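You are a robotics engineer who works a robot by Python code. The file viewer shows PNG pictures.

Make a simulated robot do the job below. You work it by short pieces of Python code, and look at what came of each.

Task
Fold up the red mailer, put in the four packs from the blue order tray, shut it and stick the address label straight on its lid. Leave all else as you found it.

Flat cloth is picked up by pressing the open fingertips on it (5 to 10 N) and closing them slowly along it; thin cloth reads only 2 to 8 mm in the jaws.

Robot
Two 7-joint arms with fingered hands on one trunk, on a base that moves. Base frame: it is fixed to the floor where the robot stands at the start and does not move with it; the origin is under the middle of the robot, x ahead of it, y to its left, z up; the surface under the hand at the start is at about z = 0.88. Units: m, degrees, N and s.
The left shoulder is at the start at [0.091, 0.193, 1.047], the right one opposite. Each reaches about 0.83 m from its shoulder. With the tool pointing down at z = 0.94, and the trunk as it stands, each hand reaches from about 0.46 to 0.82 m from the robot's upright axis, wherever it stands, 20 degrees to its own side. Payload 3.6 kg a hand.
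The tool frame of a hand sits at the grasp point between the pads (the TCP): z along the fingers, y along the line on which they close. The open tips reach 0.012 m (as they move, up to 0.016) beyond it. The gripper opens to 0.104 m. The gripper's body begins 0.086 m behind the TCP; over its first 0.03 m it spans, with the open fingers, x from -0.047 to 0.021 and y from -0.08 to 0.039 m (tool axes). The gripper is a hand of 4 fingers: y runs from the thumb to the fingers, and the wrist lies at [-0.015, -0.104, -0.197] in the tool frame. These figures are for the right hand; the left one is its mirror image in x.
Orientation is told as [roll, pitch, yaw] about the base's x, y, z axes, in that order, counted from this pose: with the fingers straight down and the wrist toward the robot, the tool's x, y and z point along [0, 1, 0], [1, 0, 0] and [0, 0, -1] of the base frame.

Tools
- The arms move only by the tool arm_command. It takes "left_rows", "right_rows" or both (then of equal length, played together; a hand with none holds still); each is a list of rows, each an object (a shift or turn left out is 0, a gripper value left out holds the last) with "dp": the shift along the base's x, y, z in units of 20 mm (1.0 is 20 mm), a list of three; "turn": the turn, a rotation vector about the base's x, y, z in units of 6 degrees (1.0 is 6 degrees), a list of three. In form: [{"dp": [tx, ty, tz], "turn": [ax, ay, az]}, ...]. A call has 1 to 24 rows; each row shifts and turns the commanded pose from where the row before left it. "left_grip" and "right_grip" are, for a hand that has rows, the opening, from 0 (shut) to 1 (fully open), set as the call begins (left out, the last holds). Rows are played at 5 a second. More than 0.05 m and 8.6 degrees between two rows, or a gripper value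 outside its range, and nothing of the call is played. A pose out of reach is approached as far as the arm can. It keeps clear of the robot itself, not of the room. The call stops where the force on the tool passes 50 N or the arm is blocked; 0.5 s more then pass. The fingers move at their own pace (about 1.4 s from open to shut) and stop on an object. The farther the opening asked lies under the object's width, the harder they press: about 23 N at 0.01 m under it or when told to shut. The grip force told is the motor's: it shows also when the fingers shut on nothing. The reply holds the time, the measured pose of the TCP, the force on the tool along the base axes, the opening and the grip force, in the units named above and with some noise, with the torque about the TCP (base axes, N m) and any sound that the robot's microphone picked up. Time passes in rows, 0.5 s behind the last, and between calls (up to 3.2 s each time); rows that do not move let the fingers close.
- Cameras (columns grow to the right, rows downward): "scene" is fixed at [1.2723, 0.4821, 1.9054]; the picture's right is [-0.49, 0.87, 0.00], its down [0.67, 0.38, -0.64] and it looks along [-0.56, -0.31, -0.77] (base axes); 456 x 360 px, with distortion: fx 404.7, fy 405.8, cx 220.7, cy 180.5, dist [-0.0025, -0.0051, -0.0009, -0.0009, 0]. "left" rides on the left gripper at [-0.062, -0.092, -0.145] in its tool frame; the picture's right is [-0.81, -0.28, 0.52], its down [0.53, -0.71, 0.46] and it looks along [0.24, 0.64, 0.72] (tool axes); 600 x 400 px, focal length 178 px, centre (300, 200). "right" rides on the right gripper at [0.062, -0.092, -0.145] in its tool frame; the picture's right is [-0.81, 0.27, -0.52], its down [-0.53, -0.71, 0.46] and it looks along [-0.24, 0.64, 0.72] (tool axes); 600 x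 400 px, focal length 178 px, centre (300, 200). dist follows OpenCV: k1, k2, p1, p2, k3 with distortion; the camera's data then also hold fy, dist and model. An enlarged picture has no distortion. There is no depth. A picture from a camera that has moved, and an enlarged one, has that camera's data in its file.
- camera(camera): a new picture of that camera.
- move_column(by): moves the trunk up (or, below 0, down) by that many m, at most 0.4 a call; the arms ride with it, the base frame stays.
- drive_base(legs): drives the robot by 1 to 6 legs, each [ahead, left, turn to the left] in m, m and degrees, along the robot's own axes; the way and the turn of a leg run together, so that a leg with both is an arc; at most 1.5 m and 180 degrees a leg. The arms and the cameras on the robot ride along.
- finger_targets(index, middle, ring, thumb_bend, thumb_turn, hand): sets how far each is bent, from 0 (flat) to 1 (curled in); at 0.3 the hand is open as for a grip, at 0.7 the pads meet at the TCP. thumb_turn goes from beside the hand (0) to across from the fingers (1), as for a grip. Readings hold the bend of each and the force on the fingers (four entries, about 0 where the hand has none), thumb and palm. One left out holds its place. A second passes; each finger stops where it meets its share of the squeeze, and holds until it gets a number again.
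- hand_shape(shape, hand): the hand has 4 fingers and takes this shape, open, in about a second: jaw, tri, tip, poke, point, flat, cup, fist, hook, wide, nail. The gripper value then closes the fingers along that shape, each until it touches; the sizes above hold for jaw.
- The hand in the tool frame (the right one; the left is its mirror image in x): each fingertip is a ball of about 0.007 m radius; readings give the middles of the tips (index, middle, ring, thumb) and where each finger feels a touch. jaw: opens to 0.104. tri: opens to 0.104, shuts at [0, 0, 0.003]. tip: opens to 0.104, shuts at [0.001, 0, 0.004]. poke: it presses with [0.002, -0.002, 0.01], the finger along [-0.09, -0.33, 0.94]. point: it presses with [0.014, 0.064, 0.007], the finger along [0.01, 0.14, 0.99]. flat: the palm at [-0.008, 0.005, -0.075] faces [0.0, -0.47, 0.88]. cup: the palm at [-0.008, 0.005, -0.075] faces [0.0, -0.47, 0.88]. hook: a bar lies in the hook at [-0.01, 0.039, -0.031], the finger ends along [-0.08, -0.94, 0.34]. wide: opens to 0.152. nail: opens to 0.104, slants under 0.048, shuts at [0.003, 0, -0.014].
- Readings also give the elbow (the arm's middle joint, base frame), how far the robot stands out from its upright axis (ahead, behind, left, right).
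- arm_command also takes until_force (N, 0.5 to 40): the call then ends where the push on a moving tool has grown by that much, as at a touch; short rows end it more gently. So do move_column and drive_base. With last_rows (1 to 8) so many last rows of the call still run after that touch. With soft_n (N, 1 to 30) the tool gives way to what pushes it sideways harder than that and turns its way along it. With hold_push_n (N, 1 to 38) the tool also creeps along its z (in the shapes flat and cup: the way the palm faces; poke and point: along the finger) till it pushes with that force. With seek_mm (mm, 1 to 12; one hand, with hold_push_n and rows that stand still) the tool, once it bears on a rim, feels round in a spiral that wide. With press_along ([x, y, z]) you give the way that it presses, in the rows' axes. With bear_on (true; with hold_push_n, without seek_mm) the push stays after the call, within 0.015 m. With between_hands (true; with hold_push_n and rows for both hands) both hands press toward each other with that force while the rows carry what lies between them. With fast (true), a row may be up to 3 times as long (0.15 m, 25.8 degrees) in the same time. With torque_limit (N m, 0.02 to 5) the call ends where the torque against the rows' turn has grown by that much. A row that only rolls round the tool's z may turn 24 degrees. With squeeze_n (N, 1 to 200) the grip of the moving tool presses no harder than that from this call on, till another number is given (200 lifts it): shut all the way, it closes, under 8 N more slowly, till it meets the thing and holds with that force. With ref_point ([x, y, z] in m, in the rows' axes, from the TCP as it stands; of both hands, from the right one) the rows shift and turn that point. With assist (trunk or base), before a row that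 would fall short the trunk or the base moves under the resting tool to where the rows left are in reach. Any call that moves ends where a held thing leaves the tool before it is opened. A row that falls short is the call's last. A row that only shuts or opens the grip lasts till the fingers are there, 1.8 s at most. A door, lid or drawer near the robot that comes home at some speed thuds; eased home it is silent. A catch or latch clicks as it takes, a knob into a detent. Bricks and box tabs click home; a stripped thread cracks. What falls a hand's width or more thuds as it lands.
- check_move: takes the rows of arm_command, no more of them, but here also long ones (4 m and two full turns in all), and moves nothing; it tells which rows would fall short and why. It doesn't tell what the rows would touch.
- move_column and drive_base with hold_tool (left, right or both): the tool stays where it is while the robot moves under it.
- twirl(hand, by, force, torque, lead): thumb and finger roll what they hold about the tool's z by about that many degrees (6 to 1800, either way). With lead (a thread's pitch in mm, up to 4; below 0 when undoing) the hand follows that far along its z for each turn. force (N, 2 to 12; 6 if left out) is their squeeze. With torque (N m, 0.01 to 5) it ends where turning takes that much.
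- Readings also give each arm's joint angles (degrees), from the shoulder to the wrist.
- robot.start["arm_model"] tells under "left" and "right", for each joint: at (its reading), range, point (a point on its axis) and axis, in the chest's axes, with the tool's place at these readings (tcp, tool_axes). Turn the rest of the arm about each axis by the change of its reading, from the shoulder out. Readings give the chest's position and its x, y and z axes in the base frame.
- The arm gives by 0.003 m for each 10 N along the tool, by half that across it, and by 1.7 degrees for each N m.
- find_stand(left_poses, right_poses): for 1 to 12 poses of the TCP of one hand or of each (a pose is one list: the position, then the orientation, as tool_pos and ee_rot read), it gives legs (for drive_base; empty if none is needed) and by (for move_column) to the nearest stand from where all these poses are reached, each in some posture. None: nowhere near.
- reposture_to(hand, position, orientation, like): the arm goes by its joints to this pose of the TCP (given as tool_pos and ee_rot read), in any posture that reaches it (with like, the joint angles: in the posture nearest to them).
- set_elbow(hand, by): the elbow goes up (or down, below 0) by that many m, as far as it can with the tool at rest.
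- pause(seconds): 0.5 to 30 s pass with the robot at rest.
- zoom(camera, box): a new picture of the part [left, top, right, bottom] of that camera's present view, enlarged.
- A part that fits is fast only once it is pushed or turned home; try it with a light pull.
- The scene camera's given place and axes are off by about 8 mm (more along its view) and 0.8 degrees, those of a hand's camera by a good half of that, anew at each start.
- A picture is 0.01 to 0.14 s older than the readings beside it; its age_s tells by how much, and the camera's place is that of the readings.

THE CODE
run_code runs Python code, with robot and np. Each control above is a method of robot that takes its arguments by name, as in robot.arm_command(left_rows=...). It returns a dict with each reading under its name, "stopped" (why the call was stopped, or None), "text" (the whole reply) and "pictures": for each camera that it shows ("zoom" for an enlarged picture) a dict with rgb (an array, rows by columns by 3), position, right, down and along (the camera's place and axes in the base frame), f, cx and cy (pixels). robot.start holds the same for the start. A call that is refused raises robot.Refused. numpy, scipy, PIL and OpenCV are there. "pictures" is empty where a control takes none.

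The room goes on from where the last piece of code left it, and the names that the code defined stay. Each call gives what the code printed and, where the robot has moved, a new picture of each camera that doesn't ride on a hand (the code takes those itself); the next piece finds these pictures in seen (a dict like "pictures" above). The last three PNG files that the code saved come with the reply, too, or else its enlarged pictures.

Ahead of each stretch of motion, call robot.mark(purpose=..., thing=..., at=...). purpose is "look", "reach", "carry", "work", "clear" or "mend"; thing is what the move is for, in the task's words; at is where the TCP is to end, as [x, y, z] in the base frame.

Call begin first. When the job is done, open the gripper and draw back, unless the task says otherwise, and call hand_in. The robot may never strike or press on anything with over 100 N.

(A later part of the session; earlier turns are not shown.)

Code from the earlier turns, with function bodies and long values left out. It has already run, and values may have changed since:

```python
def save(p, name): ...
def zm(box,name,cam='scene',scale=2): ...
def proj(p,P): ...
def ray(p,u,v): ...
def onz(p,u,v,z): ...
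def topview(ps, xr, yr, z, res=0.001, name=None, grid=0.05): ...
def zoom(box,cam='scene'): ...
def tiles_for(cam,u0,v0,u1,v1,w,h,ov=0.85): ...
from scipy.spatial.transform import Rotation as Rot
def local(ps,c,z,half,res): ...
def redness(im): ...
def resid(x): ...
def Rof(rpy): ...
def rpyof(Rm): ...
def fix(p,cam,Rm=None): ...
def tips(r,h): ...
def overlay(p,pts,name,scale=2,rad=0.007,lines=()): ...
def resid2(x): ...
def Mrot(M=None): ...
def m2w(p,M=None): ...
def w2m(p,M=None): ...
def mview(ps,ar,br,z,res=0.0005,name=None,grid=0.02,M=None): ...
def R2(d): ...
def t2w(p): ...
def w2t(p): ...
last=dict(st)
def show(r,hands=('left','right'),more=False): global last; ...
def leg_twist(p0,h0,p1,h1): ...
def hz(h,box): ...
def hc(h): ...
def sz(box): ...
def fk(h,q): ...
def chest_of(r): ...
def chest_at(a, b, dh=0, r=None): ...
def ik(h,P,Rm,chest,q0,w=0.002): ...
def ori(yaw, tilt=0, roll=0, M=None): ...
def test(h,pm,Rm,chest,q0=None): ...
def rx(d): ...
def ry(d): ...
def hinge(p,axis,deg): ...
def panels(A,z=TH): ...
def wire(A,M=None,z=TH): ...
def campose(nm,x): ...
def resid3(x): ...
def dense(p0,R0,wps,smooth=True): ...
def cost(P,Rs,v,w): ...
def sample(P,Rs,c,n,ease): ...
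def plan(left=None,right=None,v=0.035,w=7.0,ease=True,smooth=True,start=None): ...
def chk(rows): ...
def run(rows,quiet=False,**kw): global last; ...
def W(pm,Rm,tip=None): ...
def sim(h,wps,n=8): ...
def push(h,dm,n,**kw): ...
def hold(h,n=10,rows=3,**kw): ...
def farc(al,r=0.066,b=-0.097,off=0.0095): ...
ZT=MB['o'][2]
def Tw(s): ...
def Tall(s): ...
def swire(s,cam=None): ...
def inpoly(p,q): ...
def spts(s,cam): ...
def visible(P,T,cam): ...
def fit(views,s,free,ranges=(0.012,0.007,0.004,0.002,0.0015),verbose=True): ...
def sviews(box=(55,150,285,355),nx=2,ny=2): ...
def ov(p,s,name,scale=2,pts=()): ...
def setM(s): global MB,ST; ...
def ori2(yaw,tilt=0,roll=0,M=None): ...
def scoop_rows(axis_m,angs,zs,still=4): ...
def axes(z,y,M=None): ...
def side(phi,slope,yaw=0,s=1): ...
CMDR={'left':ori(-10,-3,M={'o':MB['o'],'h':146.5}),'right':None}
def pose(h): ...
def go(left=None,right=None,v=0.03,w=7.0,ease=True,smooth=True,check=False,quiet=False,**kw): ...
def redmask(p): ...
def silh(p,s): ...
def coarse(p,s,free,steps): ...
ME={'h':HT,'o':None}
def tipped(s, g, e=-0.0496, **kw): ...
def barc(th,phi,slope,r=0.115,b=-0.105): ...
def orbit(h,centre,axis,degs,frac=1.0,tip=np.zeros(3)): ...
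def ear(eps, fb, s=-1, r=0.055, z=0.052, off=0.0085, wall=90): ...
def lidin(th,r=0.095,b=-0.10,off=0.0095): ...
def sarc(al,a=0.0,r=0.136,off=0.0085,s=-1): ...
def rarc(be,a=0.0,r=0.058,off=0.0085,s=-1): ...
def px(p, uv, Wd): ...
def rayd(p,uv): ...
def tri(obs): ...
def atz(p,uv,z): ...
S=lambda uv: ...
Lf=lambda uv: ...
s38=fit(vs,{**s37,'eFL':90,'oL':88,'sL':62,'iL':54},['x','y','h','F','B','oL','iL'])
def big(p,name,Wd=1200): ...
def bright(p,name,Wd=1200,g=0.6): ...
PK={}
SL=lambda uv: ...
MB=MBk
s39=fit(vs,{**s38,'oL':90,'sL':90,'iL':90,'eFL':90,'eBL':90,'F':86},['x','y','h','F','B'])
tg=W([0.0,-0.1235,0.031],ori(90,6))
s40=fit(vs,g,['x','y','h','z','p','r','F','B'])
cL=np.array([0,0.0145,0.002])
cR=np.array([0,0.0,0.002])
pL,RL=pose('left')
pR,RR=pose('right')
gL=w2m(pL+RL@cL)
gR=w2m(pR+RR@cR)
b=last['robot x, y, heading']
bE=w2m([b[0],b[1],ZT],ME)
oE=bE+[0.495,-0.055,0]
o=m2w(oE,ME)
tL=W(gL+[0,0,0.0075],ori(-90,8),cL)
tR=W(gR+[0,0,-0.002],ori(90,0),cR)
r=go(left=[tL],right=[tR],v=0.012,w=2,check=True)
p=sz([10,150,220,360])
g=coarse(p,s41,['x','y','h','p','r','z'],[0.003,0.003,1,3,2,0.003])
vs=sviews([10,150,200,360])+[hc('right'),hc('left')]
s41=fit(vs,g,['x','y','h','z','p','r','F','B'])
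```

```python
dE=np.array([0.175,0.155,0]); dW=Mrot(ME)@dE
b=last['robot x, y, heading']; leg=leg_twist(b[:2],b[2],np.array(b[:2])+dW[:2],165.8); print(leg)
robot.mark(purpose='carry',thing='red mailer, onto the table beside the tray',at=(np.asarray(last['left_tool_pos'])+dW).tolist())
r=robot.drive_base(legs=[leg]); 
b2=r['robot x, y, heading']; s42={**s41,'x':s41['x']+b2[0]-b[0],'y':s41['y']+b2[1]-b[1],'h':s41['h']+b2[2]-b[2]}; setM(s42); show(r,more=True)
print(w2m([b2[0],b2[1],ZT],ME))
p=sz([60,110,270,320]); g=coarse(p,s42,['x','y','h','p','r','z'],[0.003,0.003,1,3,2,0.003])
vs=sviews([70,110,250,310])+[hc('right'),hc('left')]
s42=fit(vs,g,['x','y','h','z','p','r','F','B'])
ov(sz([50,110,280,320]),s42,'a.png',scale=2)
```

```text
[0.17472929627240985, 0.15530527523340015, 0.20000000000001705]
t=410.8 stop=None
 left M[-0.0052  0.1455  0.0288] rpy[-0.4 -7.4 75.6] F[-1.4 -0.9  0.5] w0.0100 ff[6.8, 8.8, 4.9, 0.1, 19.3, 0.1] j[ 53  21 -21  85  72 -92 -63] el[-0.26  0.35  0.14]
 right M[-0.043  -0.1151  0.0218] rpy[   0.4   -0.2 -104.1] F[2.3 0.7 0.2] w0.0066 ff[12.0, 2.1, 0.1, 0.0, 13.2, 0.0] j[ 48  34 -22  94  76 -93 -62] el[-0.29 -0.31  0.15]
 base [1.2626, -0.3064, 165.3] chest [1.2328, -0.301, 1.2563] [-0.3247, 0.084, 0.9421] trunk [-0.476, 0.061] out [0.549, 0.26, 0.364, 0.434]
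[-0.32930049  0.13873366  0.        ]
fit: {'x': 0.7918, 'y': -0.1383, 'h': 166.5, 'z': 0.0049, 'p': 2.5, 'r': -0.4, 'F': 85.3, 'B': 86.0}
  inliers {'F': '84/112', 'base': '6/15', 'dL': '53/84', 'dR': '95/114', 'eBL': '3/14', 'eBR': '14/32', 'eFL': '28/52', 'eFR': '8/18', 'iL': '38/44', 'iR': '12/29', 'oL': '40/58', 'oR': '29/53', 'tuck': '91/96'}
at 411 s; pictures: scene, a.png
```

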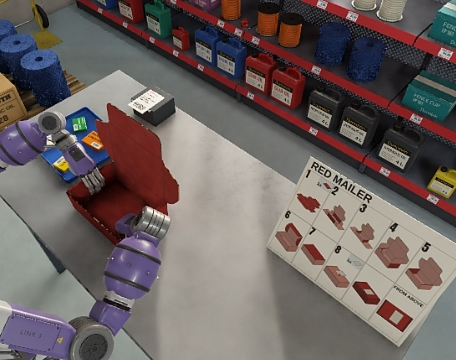

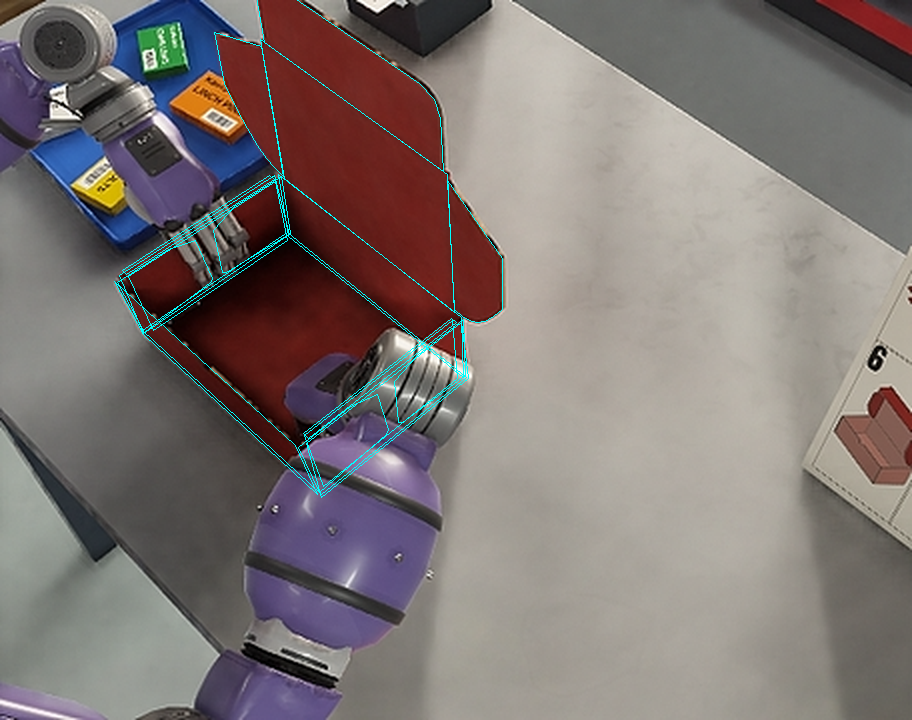

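```python
for a_,b_ in [((769,474),(946,479)),((459,666),(848,583)),((455,398),(452,186))]:
    X,e=tri([S(a_),Lf(b_)]); print('bottom corner',w2m(X,ME).round(4),e)
setM({**s42,'z':0,'p':0,'r':0})
robot.mark(purpose='carry',thing='red mailer, set down',at=(np.asarray(last['left_tool_pos'])-[0,0,0.005]).tolist())
r=robot.arm_command(left_rows=[{'dp':[0,0,-0.075]}]*3,right_rows=[{'dp':[0,0,-0.075]}]*3,until_force=2.5); show(r)
r=robot.arm_command(left_rows=[{}],right_rows=[{}],left_grip=0.68,right_grip=0.55); show(r)
print(w2m(tips(r,'left')).round(4),w2m(tips(r,'right')).round(4))
vs=sviews([70,110,250,310])+[hc('right'),hc('left')]
s43=fit(vs,{**s42,'z':0,'p':0,'r':0},['x','y','h','F','B']); setM(s43); print(w2m(MB['o'],ME))
for k in PK: print(k,w2m(PK[k]['c']).round(4))
```

```text
bottom corner [0.2826 0.3524 0.0045] [0.0005, 0.0005]
bottom corner [0.1469 0.3559 0.0081] [0.0018, 0.0018]
bottom corner [0.2244 0.4766 0.0041] [0.0002, 0.0002]
t=412.1 stop=stopped in row 3 (left hand): the force on the tool changed by as much as was asked; the commanded pose now lies on the row's line, as far along as the tool got
 left M[-0.0089  0.1371  0.0266] rpy[-0.1 -7.5 75. ] F[-0.   0.5  0.6] w0.0092 ff[6.7, 7.7, 4.0, 0.0, 18.3, 0.0] j[ 53  21 -21  85  72 -92 -64] el[-0.26  0.35  0.14]
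 right M[-0.0495 -0.1233  0.0197] rpy[   0.3   -0.1 -104.2] F[ 0.2 -0.1  0.6] w0.0073 ff[14.3, 3.1, 1.8, 0.0, 18.7, 0.0] j[ 48  34 -22  94  76 -92 -63] el[-0.3  -0.31  0.15]
  left joints allow a turn about the tool's z of: [130.0, -160.0] | right joints allow a turn about the tool's z of: [180.0, -140.0] | stopped in row 3 (left hand): the force on the tool changed by as much as was asked; the commanded pose now lies on the row's line, as far along as the tool got
t=415.2 stop=None
 left M[-0.0094  0.138   0.0256] rpy[ 0.  -7.5 75.5] F[ 0.4  0.4 -0.6] w0.0704 ff[0.1, 0.1, 0.0, 0.1, 0.1, 0.0] j[ 52  21 -21  85  72 -92 -64] el[-0.26  0.34  0.14]
 right M[-0.0504 -0.1222  0.0198] rpy[   0.3   -0.1 -104.2] F[0.  0.4 0.5] w0.0553 ff[0.0, 0.0, 0.0, 0.0, 0.1, 0.0] j[ 48  34 -22  94  76 -92 -63] el[-0.3  -0.31  0.15]
  left joints allow a turn about the tool's z of: [130.0, -160.0] | right joints allow a turn about the tool's z of: [180.0, -140.0] | heard: click, click
[[-0.0158  0.0955  0.0274]
 [ 0.001   0.0956  0.0278]
 [ 0.0161  0.0949  0.0315]
 [-0.0085  0.1803  0.0166]] [[-0.0558 -0.0868  0.0162]
 [-0.0395 -0.087   0.016 ]
 [-0.0215 -0.0852  0.0197]
 [-0.0509 -0.159   0.0171]]
fit: {'x': 0.7903, 'y': -0.1382, 'h': 166.7, 'F': 86.1, 'B': 85.4}
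  inliers {'F': '70/117', 'base': '5/11', 'dL': '74/85', 'dR': '111/115', 'eBL': '6/14', 'eBR': '8/20', 'eFL': '11/41', 'eFR': '6/10', 'iL': '29/40', 'iR': '8/22', 'oL': '43/61', 'oR': '22/50', 'tuck': '91/97'}
[0.16982617 0.09153882 0.        ]
yellow [0.0217 0.3005 0.0173]
orange [0.1403 0.3046 0.0171]
white [0.0314 0.423  0.015 ]
green [0.1512 0.4207 0.016 ]
at 415 s; pictures: scene, 764_zoom.png, 765_zoom.png, 766_zoom.png
```

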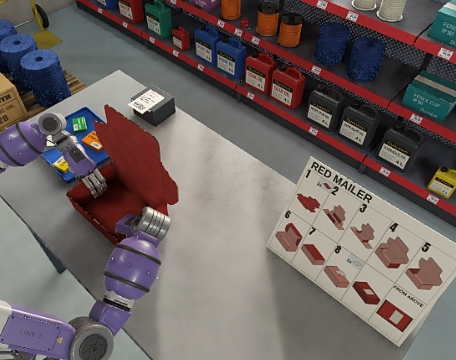

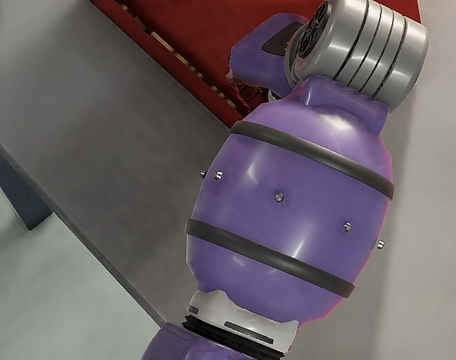

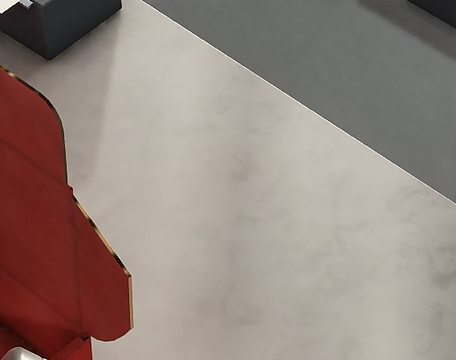

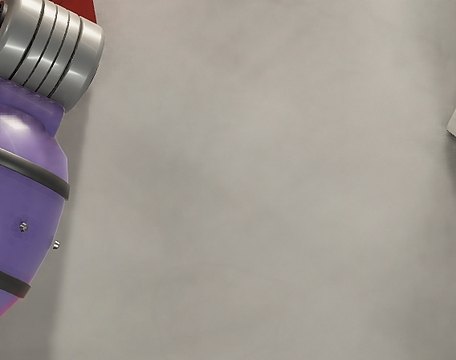

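```python
def around(h,P,w=60,hh=40):
    p=hc(h) if h!='scene' else sz([0,0,456,360]); uv=proj(p,P)[0]
    if h=='scene':
        return sz([int(uv[0]-w/2),int(uv[1]-hh/2),int(uv[0]+w/2),int(uv[1]+hh/2)])
    return hz(h,[int(uv[0]-w/2),int(uv[1]-hh/2),int(uv[0]+w/2),int(uv[1]+hh/2)])
bright(around('left',m2w([0,-0.118,0.02]),120,80),'a.png'); bright(around('right',m2w([0,0.118,0.02]),120,80),'b.png'); bright(around('scene',m2w([0,0.118,0.02]),76,60),'c.png')
```

```text
at 415 s; pictures: a.png, b.png, c.png
```

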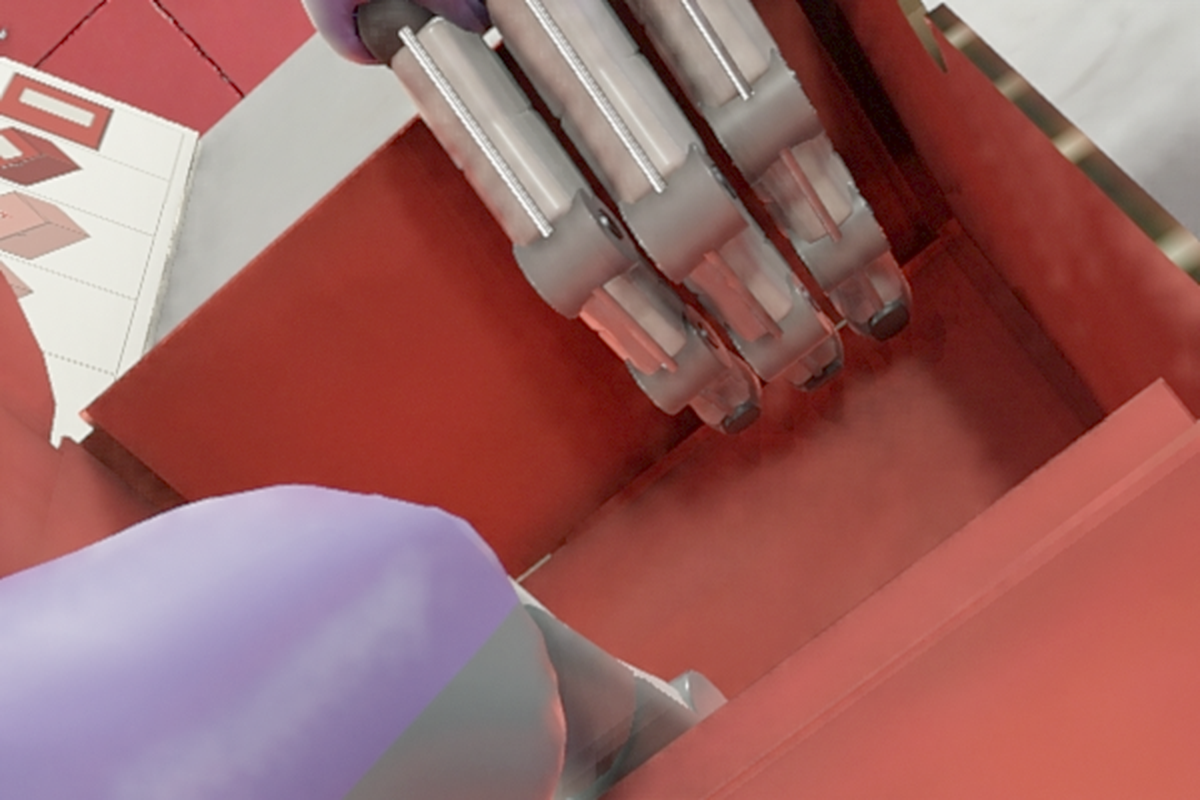

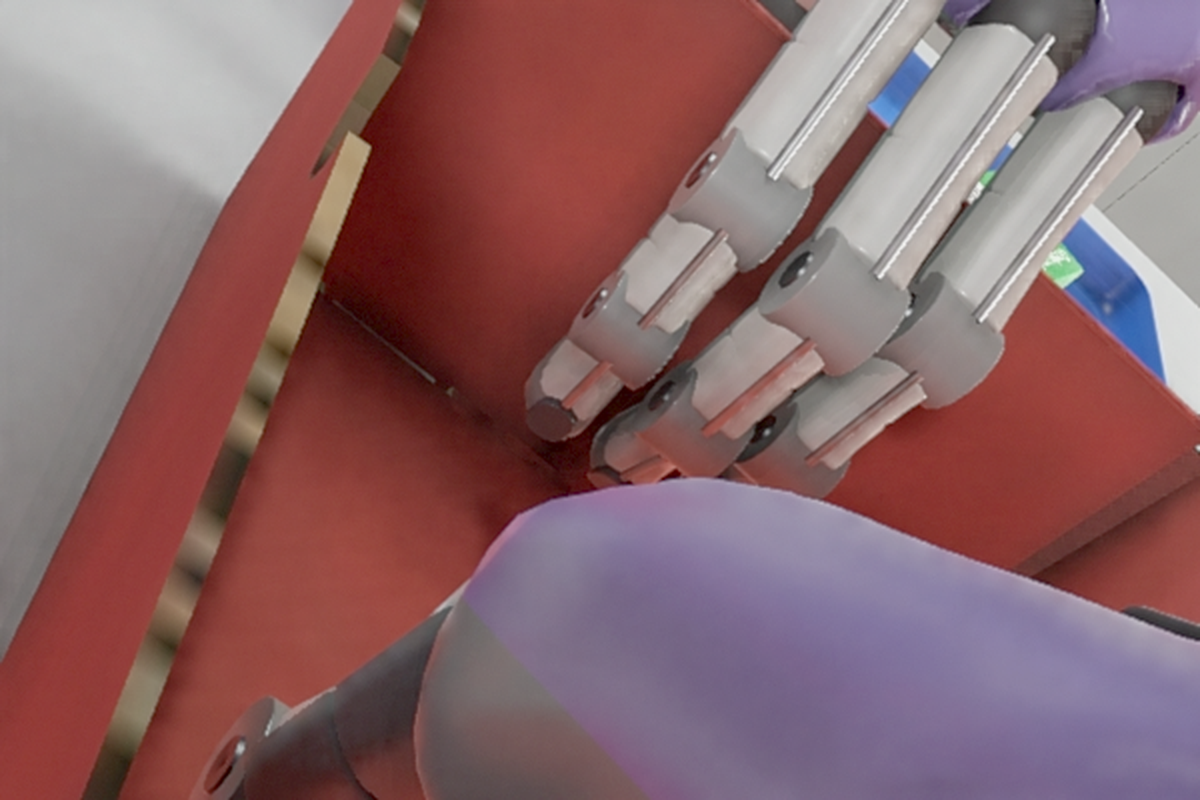

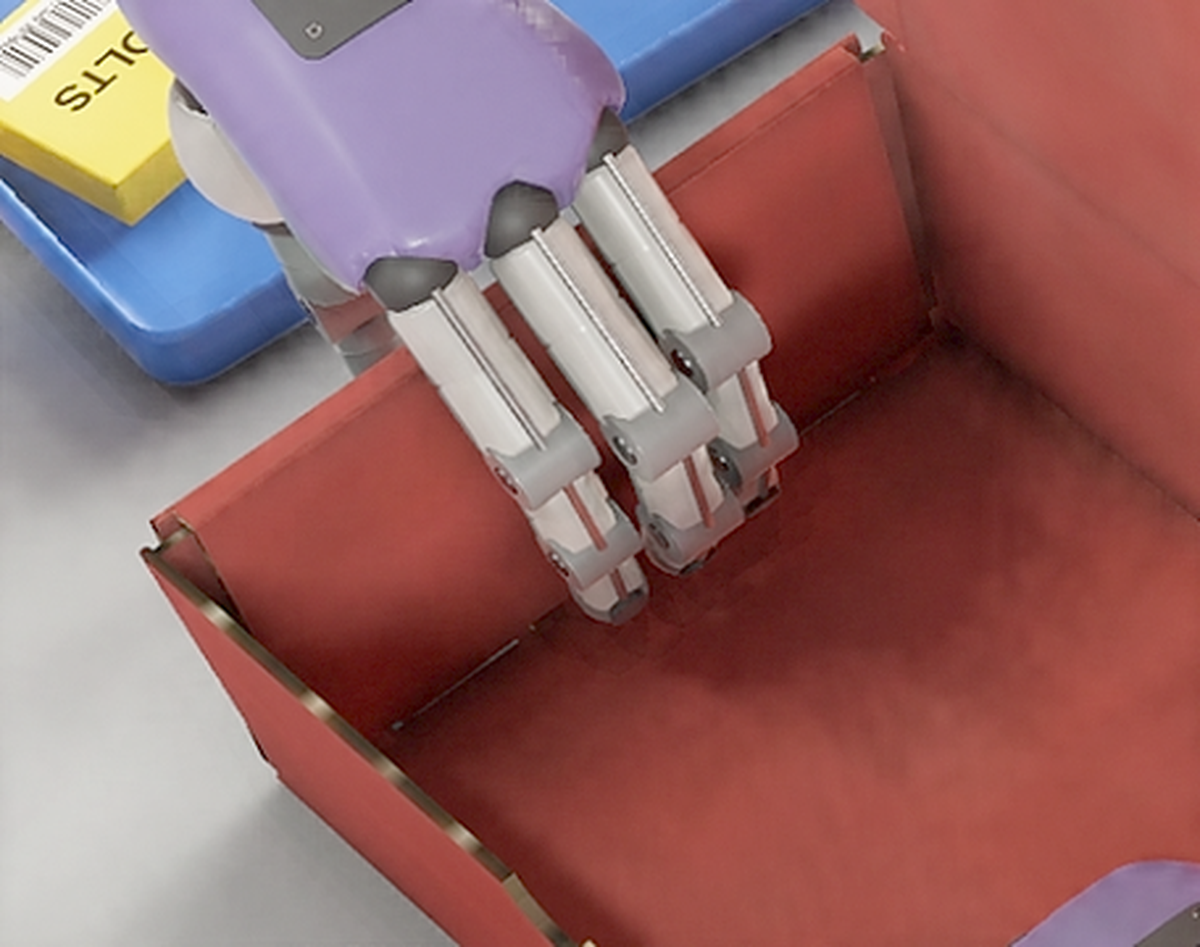

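```python
def packpose(k,z,yaw=None,tilt=2,dx=-0.004,dy=0.0):
    y=(PK[k]['yaw'] if yaw is None else yaw)+ME['h']-MB['h']; Rm=ori(y,tilt); c=w2m(PK[k]['c']); c[2]=z
    p=m2w(c)+ori(y,0)@np.array([dx,dy,0]); return (p,Rm)
M55=np.array([-0.011,0.0358,0.004])
L=[W([-0.009,0.138,0.065],ori(-90,7)),W([-0.006,0.15,0.112],ori(-88,6)),W([0.012,0.25,0.112],ori(-83,3)),packpose('yellow',0.06)]
Rr=[W([-0.048,-0.122,0.06],ori(90,0)),W([-0.035,-0.126,0.100],ori(90,0)),W([-0.008,-0.112,0.103],ori(90,0),M55),W([0.0,-0.1212,0.096],ori(90,0),M55)]
robot.mark(purpose='reach',thing='yellow pack (left hand) and top of the right wall (right hand)',at=L[-1][0].tolist())
r=go(left=L,right=Rr,v=0.025,check=True)
print(w2m(tips(r,'right')).round(4))
robot.mark(purpose='work',thing='right side wall, pressed down into its slots',at=(Rr[-1][0]-[0,0,0.005]).tolist())
r=robot.arm_command(right_rows=[{}]*9,hold_push_n=16); show(r,['right']); print(w2m(tips(r,'right')).round(4),r['right_touch'])
pl=hc('left')
def pkwire(k,dz=0):
    d=PK[k]; Rz=Rot.from_euler('z',ME['h']+d['yaw'],degrees=True).as_matrix(); q=np.array([[1,1,0],[1,-1,0],[-1,-1,0],[-1,1,0],[1,1,0]])*[d['w']/2,d['l']/2,0]
    return q@Rz.T+d['c']+[0,0,dz]
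overlay(pl,[],'a.png',2,lines=[pkwire(k) for k in PK]+swire(s43,np.asarray(pl['position'])))
bright(around('left',m2w([0,-0.118,0.04]),90,60),'b.png')
```

```text
t=418.1 stop=None
 left M[0.0178 0.3006 0.0595] rpy[-0.4 -2.2 86.9] F[-0.3  0.3  0.3] w0.0704 ff[0.0, 0.0, 0.0, 0.0, 0.1, 0.1] j[ 56  35 -12  78  76 -97 -66] el[-0.27  0.42  0.18]
 right M[-0.0113 -0.1562  0.1007] rpy[   0.2   -0.2 -103.5] F[0.4 0.3 0.7] w0.0553 ff[0.0, 0.0, 0.0, 0.0, 0.1, 0.0] j[  63   37  -24   86   84 -100  -63] el[-0.26 -0.32  0.2 ]
  left joints allow a turn about the tool's z of: [110.0, -280.0] | right joints allow a turn about the tool's z of: [130.0, -120.0]
[[-0.017  -0.1209  0.0972]
 [-0.0007 -0.1209  0.097 ]
 [ 0.0173 -0.119   0.1008]
 [-0.0115 -0.193   0.0979]]
t=420.1 stop=None
 right M[-0.0113 -0.1546  0.0942] rpy[  -0.5   -1.3 -103.4] F[-2.5 -0.2 17. ] w0.0578 ff[0.1, 17.0, 0.0, 0.0, 0.0, 0.1] j[ 61  37 -23  85  84 -98 -64] el[-0.27 -0.32  0.2 ]
  right joints allow a turn about the tool's z of: [130.0, -120.0]
[[-0.0168 -0.1184  0.0905]
 [-0.     -0.119   0.0919]
 [ 0.0172 -0.1173  0.0953]
 [-0.0114 -0.1913  0.0907]] [None, [-0.0073, 0.0344, 0.0108], None, None]
at 420 s; pictures: scene, a.png, b.png
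```

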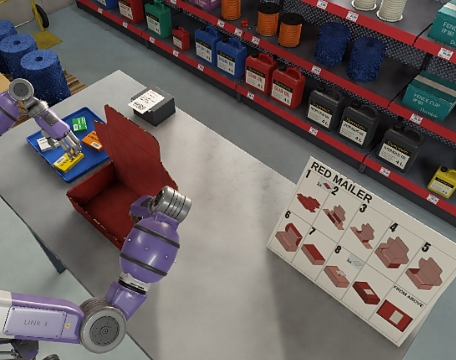

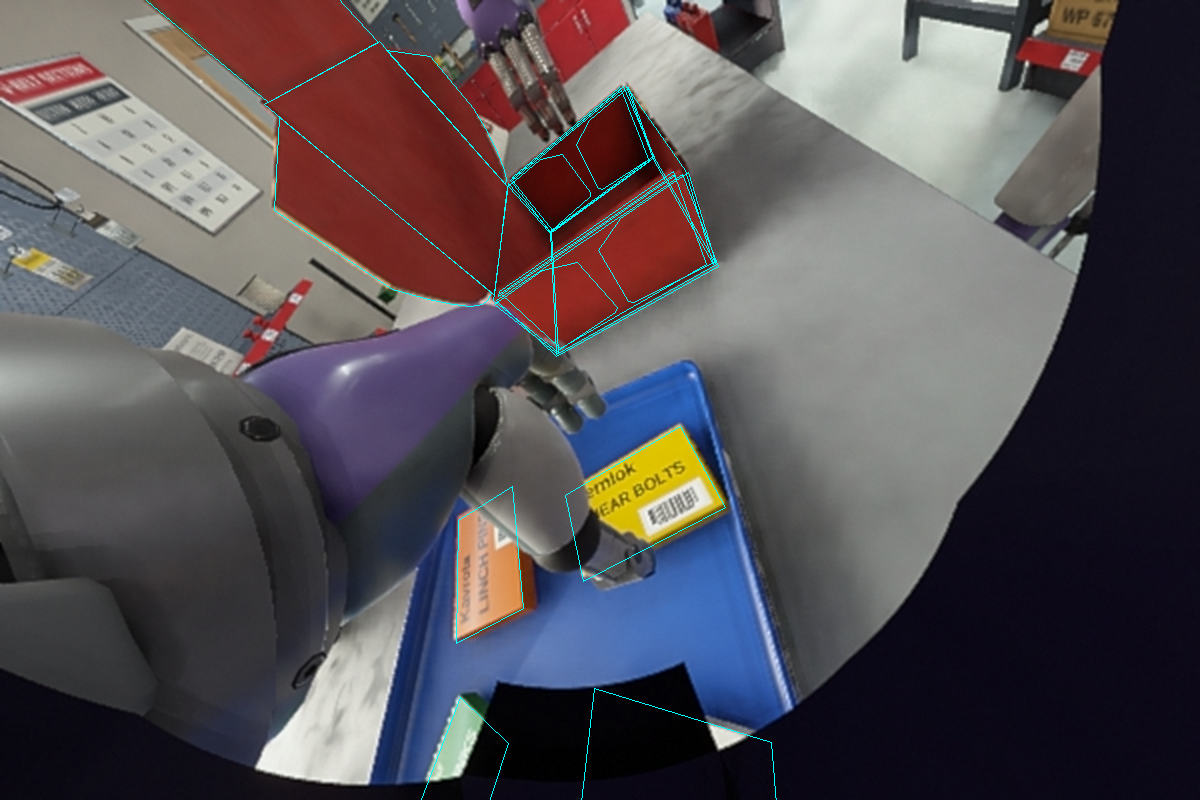

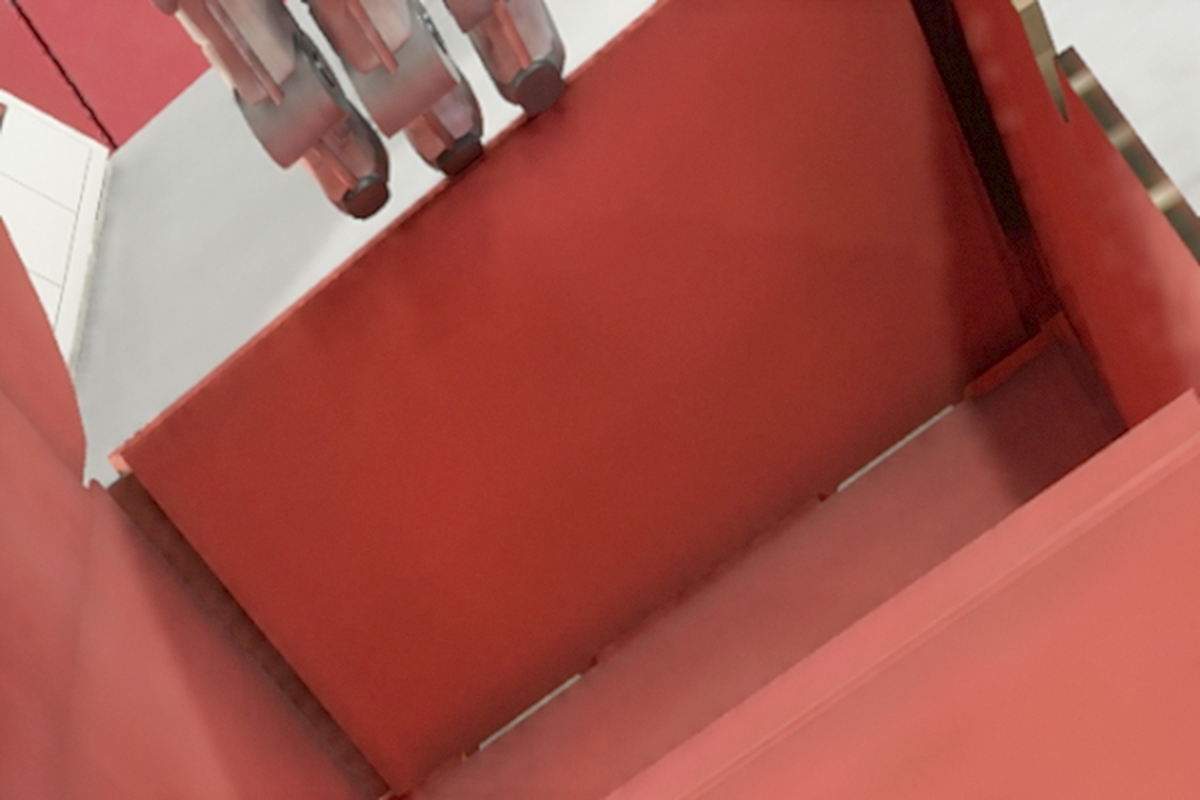

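```python
bright(around('right',m2w([0,0.118,0.04]),90,60),'a.png'); bright(around('left',m2w([-0.05,-0.118,0.02]),45,30),'b.png'); bright(around('scene',m2w([0,0.118,0.02]),76,60),'c.png')
print(w2m(hc('left')['position']),w2m(hc('right')['position']))
```

```text
[-0.05984398  0.38248593  0.20245236] [-0.0693811  -0.24429306  0.23370109]
at 420 s; pictures: a.png, b.png, c.png
```

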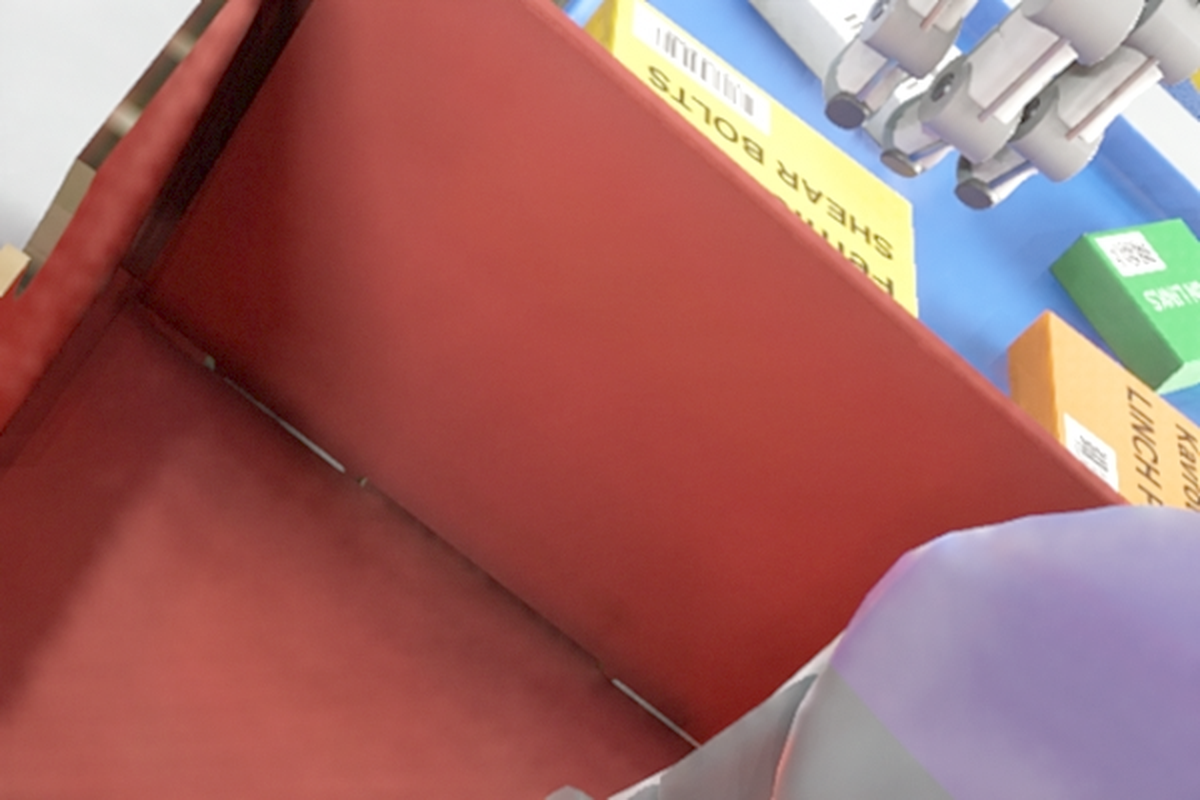

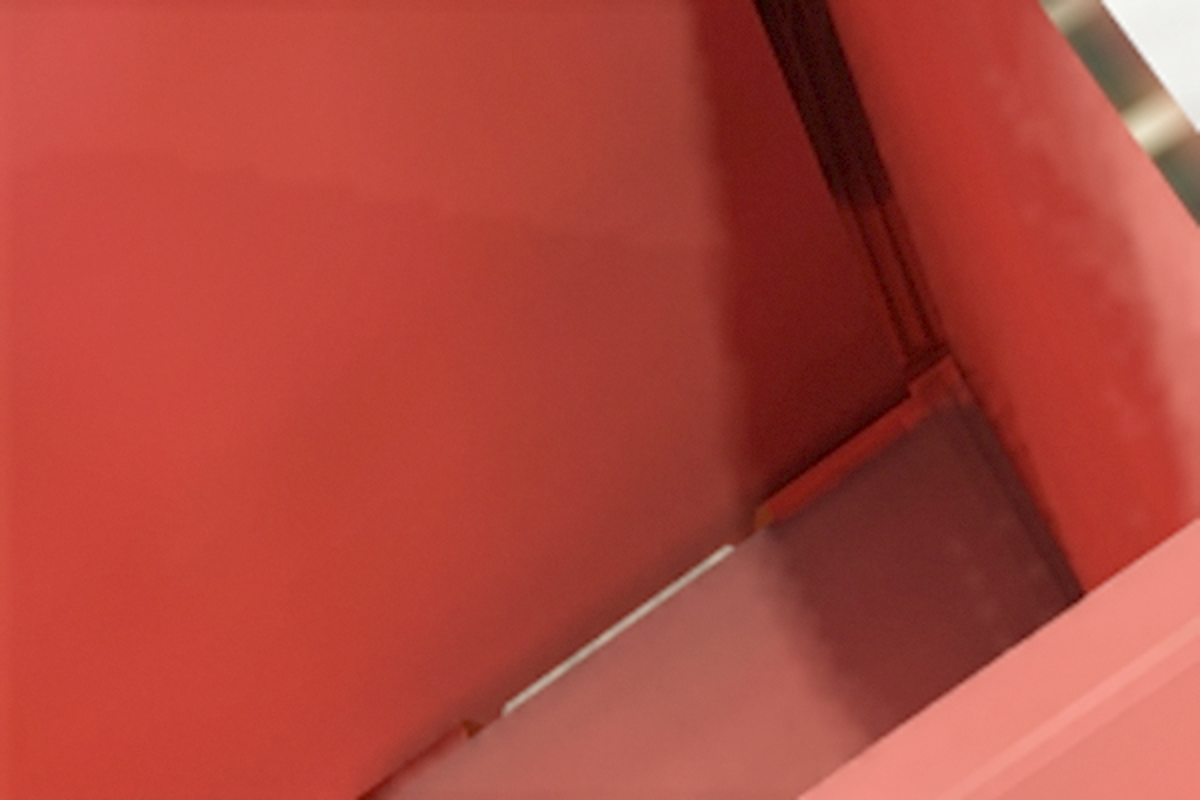

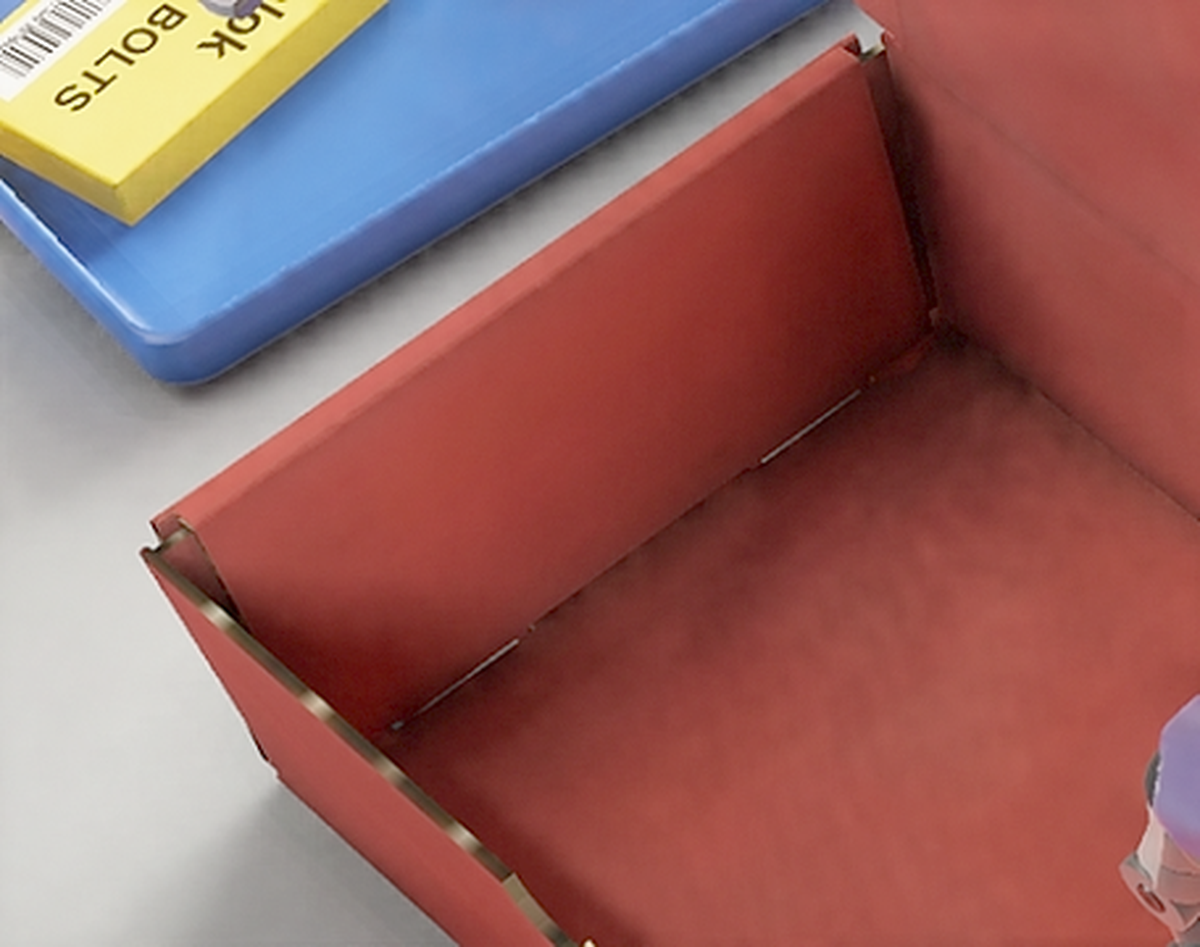

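```python
pR=np.asarray(last['right_tool_pos']); CMDR['right']=ori(90,0)
Rr=[W([-0.013,-0.158,0.115],ori(90,0)),W([-0.06,-0.22,0.17],ori(60,10)),W([-0.10,-0.25,0.21],ori(35,20))]
tg=packpose('yellow',0.021)
robot.mark(purpose='reach',thing='yellow pack',at=tg[0].tolist())
r=go(left=[tg],right=Rr,v=0.03,check=True)
r=robot.arm_command(left_rows=[{'dp':[0,0,-0.06]}]*7+[{'dp':[0,0,0.06]}],until_force=2.5,last_rows=1); show(r,['left']); print(w2m(tips(r,'left')).round(4),r['left_touch'])
pl=hc('left'); overlay(pl,[],'a.png',2,lines=[pkwire(k) for k in PK])
```

```text
t=422.8 stop=None
 left M[0.0211 0.2985 0.021 ] rpy[ 0.1 -2.  86.9] F[-0.7  0.7 -0.3] w0.0704 ff[0.0, 0.0, 0.1, 0.1, 0.0, 0.0] j[ 54  33 -13  74  74 -93 -71] el[-0.27  0.41  0.17]
 right M[-0.1012 -0.2525  0.2097] rpy[   0.   -20.3 -158.4] F[0.9 0.1 0. ] w0.0580 ff[0.1, 0.0, 0.0, 0.0, 0.1, 0.1] j[ 15  48  33 128  84 -79 -17] el[-0.45 -0.38  0.17]
  left joints allow a turn about the tool's z of: [110.0, -270.0] | right joints allow a turn about the tool's z of: [50.0, -180.0]
t=425.1 stop=None
 left M[0.0207 0.3    0.0174] rpy[ 0.1 -1.9 86.8] F[-0.4  0.4  0.1] w0.0704 ff[0.0, 0.0, 0.1, 0.0, 0.1, 0.0] j[ 54  33 -13  74  74 -92 -71] el[-0.27  0.41  0.17]
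  left joints allow a turn about the tool's z of: [110.0, -270.0] | a touch in row 7; it went on from row 8
Traceback (most recent call last):
  File "code114", line 7, in <module>
    r=robot.arm_command(left_rows=[{'dp':[0,0,-0.06]}]*7+[{'dp':[0,0,0.06]}],until_force=2.5,last_rows=1); show(r,['left']); print(w2m(tips(r,'left')).round(4),r['left_touch'])
                                                                                                                                                                ~^^^^^^^^^^^^^^
KeyError: 'left_touch'
at 425 s; pictures: scene
```

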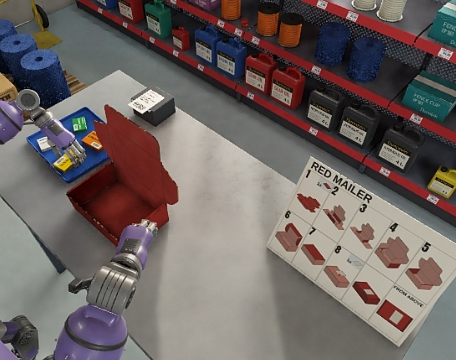

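```python
pl=hc('left'); overlay(pl,[],'a.png',2,lines=[pkwire(k) for k in PK])
r=robot.arm_command(left_rows=[{}]*3,left_grip=0.3,squeeze_n=15); show(r,['left']); print(w2m(tips(r,'left')).round(4),r.get('left_touch'),r['left_grasp_force'])
bright(hz('left',[220,150,400,300]),'b.png',g=0.8)
```

```text
t=426.5 stop=None
 left M[0.0207 0.2999 0.0175] rpy[ 0.1 -1.9 86.8] F[0.1 0.  0.4] w0.0483 ff[8.5, 4.6, 2.1, 0.1, 14.9, 0.1] j[ 54  33 -13  74  74 -92 -71] el[-0.27  0.41  0.17]
  left joints allow a turn about the tool's z of: [110.0, -270.0]
[[0.0205 0.2681 0.0149]
 [0.0375 0.2708 0.0147]
 [0.0534 0.2746 0.019 ]
 [0.0133 0.333  0.0134]] [[-0.0069, 0.026, 0.0042], [0.0113, 0.0261, 0.0041], [0.027, 0.0266, 0.0008], [-0.0013, -0.0286, 0.0029]] 15.2
at 427 s; pictures: scene, a.png, b.png
```

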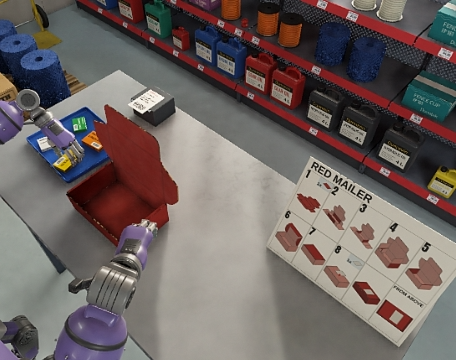

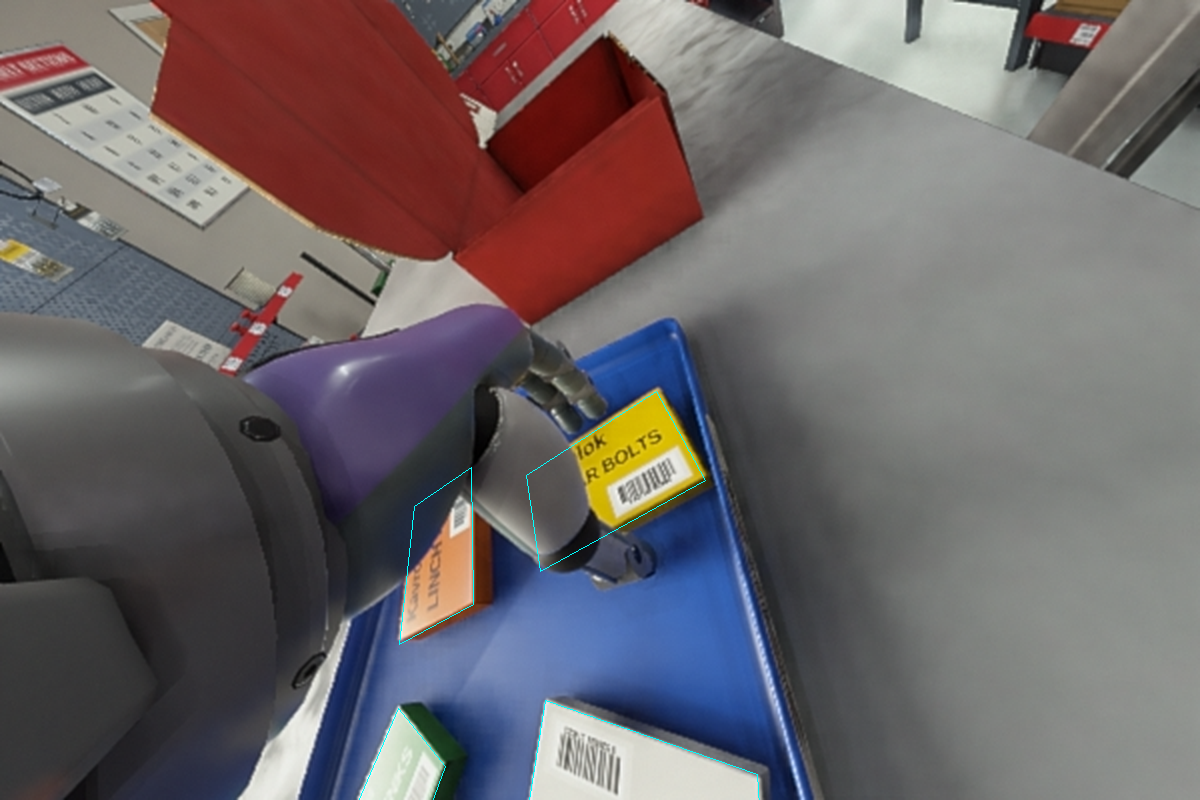

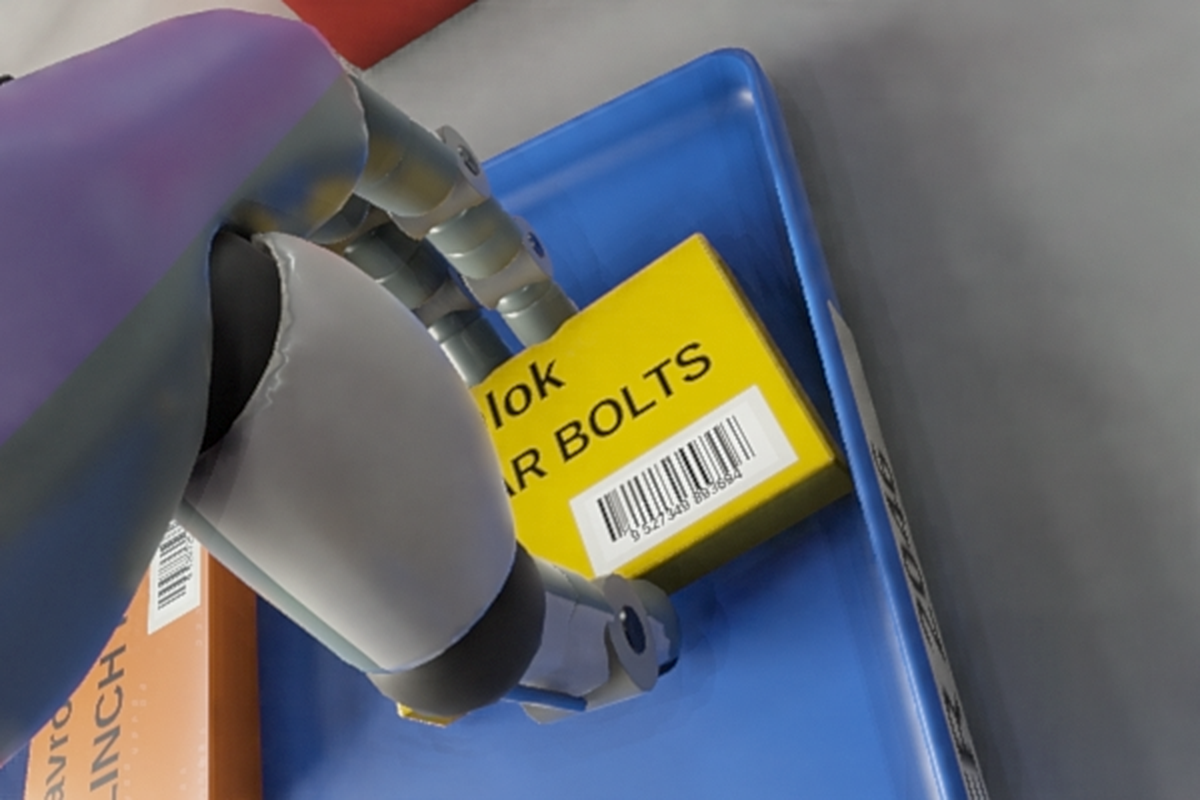

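```python
p0=w2m(last['left_tool_pos'])
L=[W([p0[0]+0.002,p0[1],0.06],ori(-79,2)),W([0.012,0.255,0.118],ori(-62,2)),W([0.0,0.13,0.125],ori(-18,2)),W([0.0,0.052,0.108],ori(0,2)),W([0.001,0.047,0.075],ori(0,2))]
robot.mark(purpose='carry',thing='yellow pack',at=m2w([0.001,0.047,0.016]).tolist())
rows=plan(left=L,v=0.028,w=7); chk(rows); rows['left_rows']+=[{}]*3
r=run(rows); print(r.get('left_mean force'),r['left_torque'],r.get('left_touch'))
pl=hc('left'); ov(pl,s43,'a.png')
```

```text
check(16 rows): every row is in reach
left fingertips at the last pose, as now bent (base frame): [[0.75, -0.17, 0.952], [0.747, -0.186, 0.952], [0.743, -0.203, 0.956], [0.813, -0.19, 0.951]]
t=430.4 stop=None
 left M[0.0006 0.0471 0.0746] rpy[  0.2  -1.8 166.4] F[ 0.6 -0.7 -1.8] w0.0478 ff[8.3, 4.8, 2.0, 0.1, 15.1, 0.1] j[  58   12  -50  109    8 -100   53] el[-0.24  0.29  0.14]
  left joints allow a turn about the tool's z of: [220.0, -30.0]
[-0.17, 0.1, -1.59] [0.02, -0.04, -0.02] [[-0.0062, 0.0264, 0.0044], [0.0111, 0.0261, 0.0037], [0.028, 0.0261, 0.0018], [0.0005, -0.0288, 0.0034]]
at 430 s; pictures: scene, a.png
```

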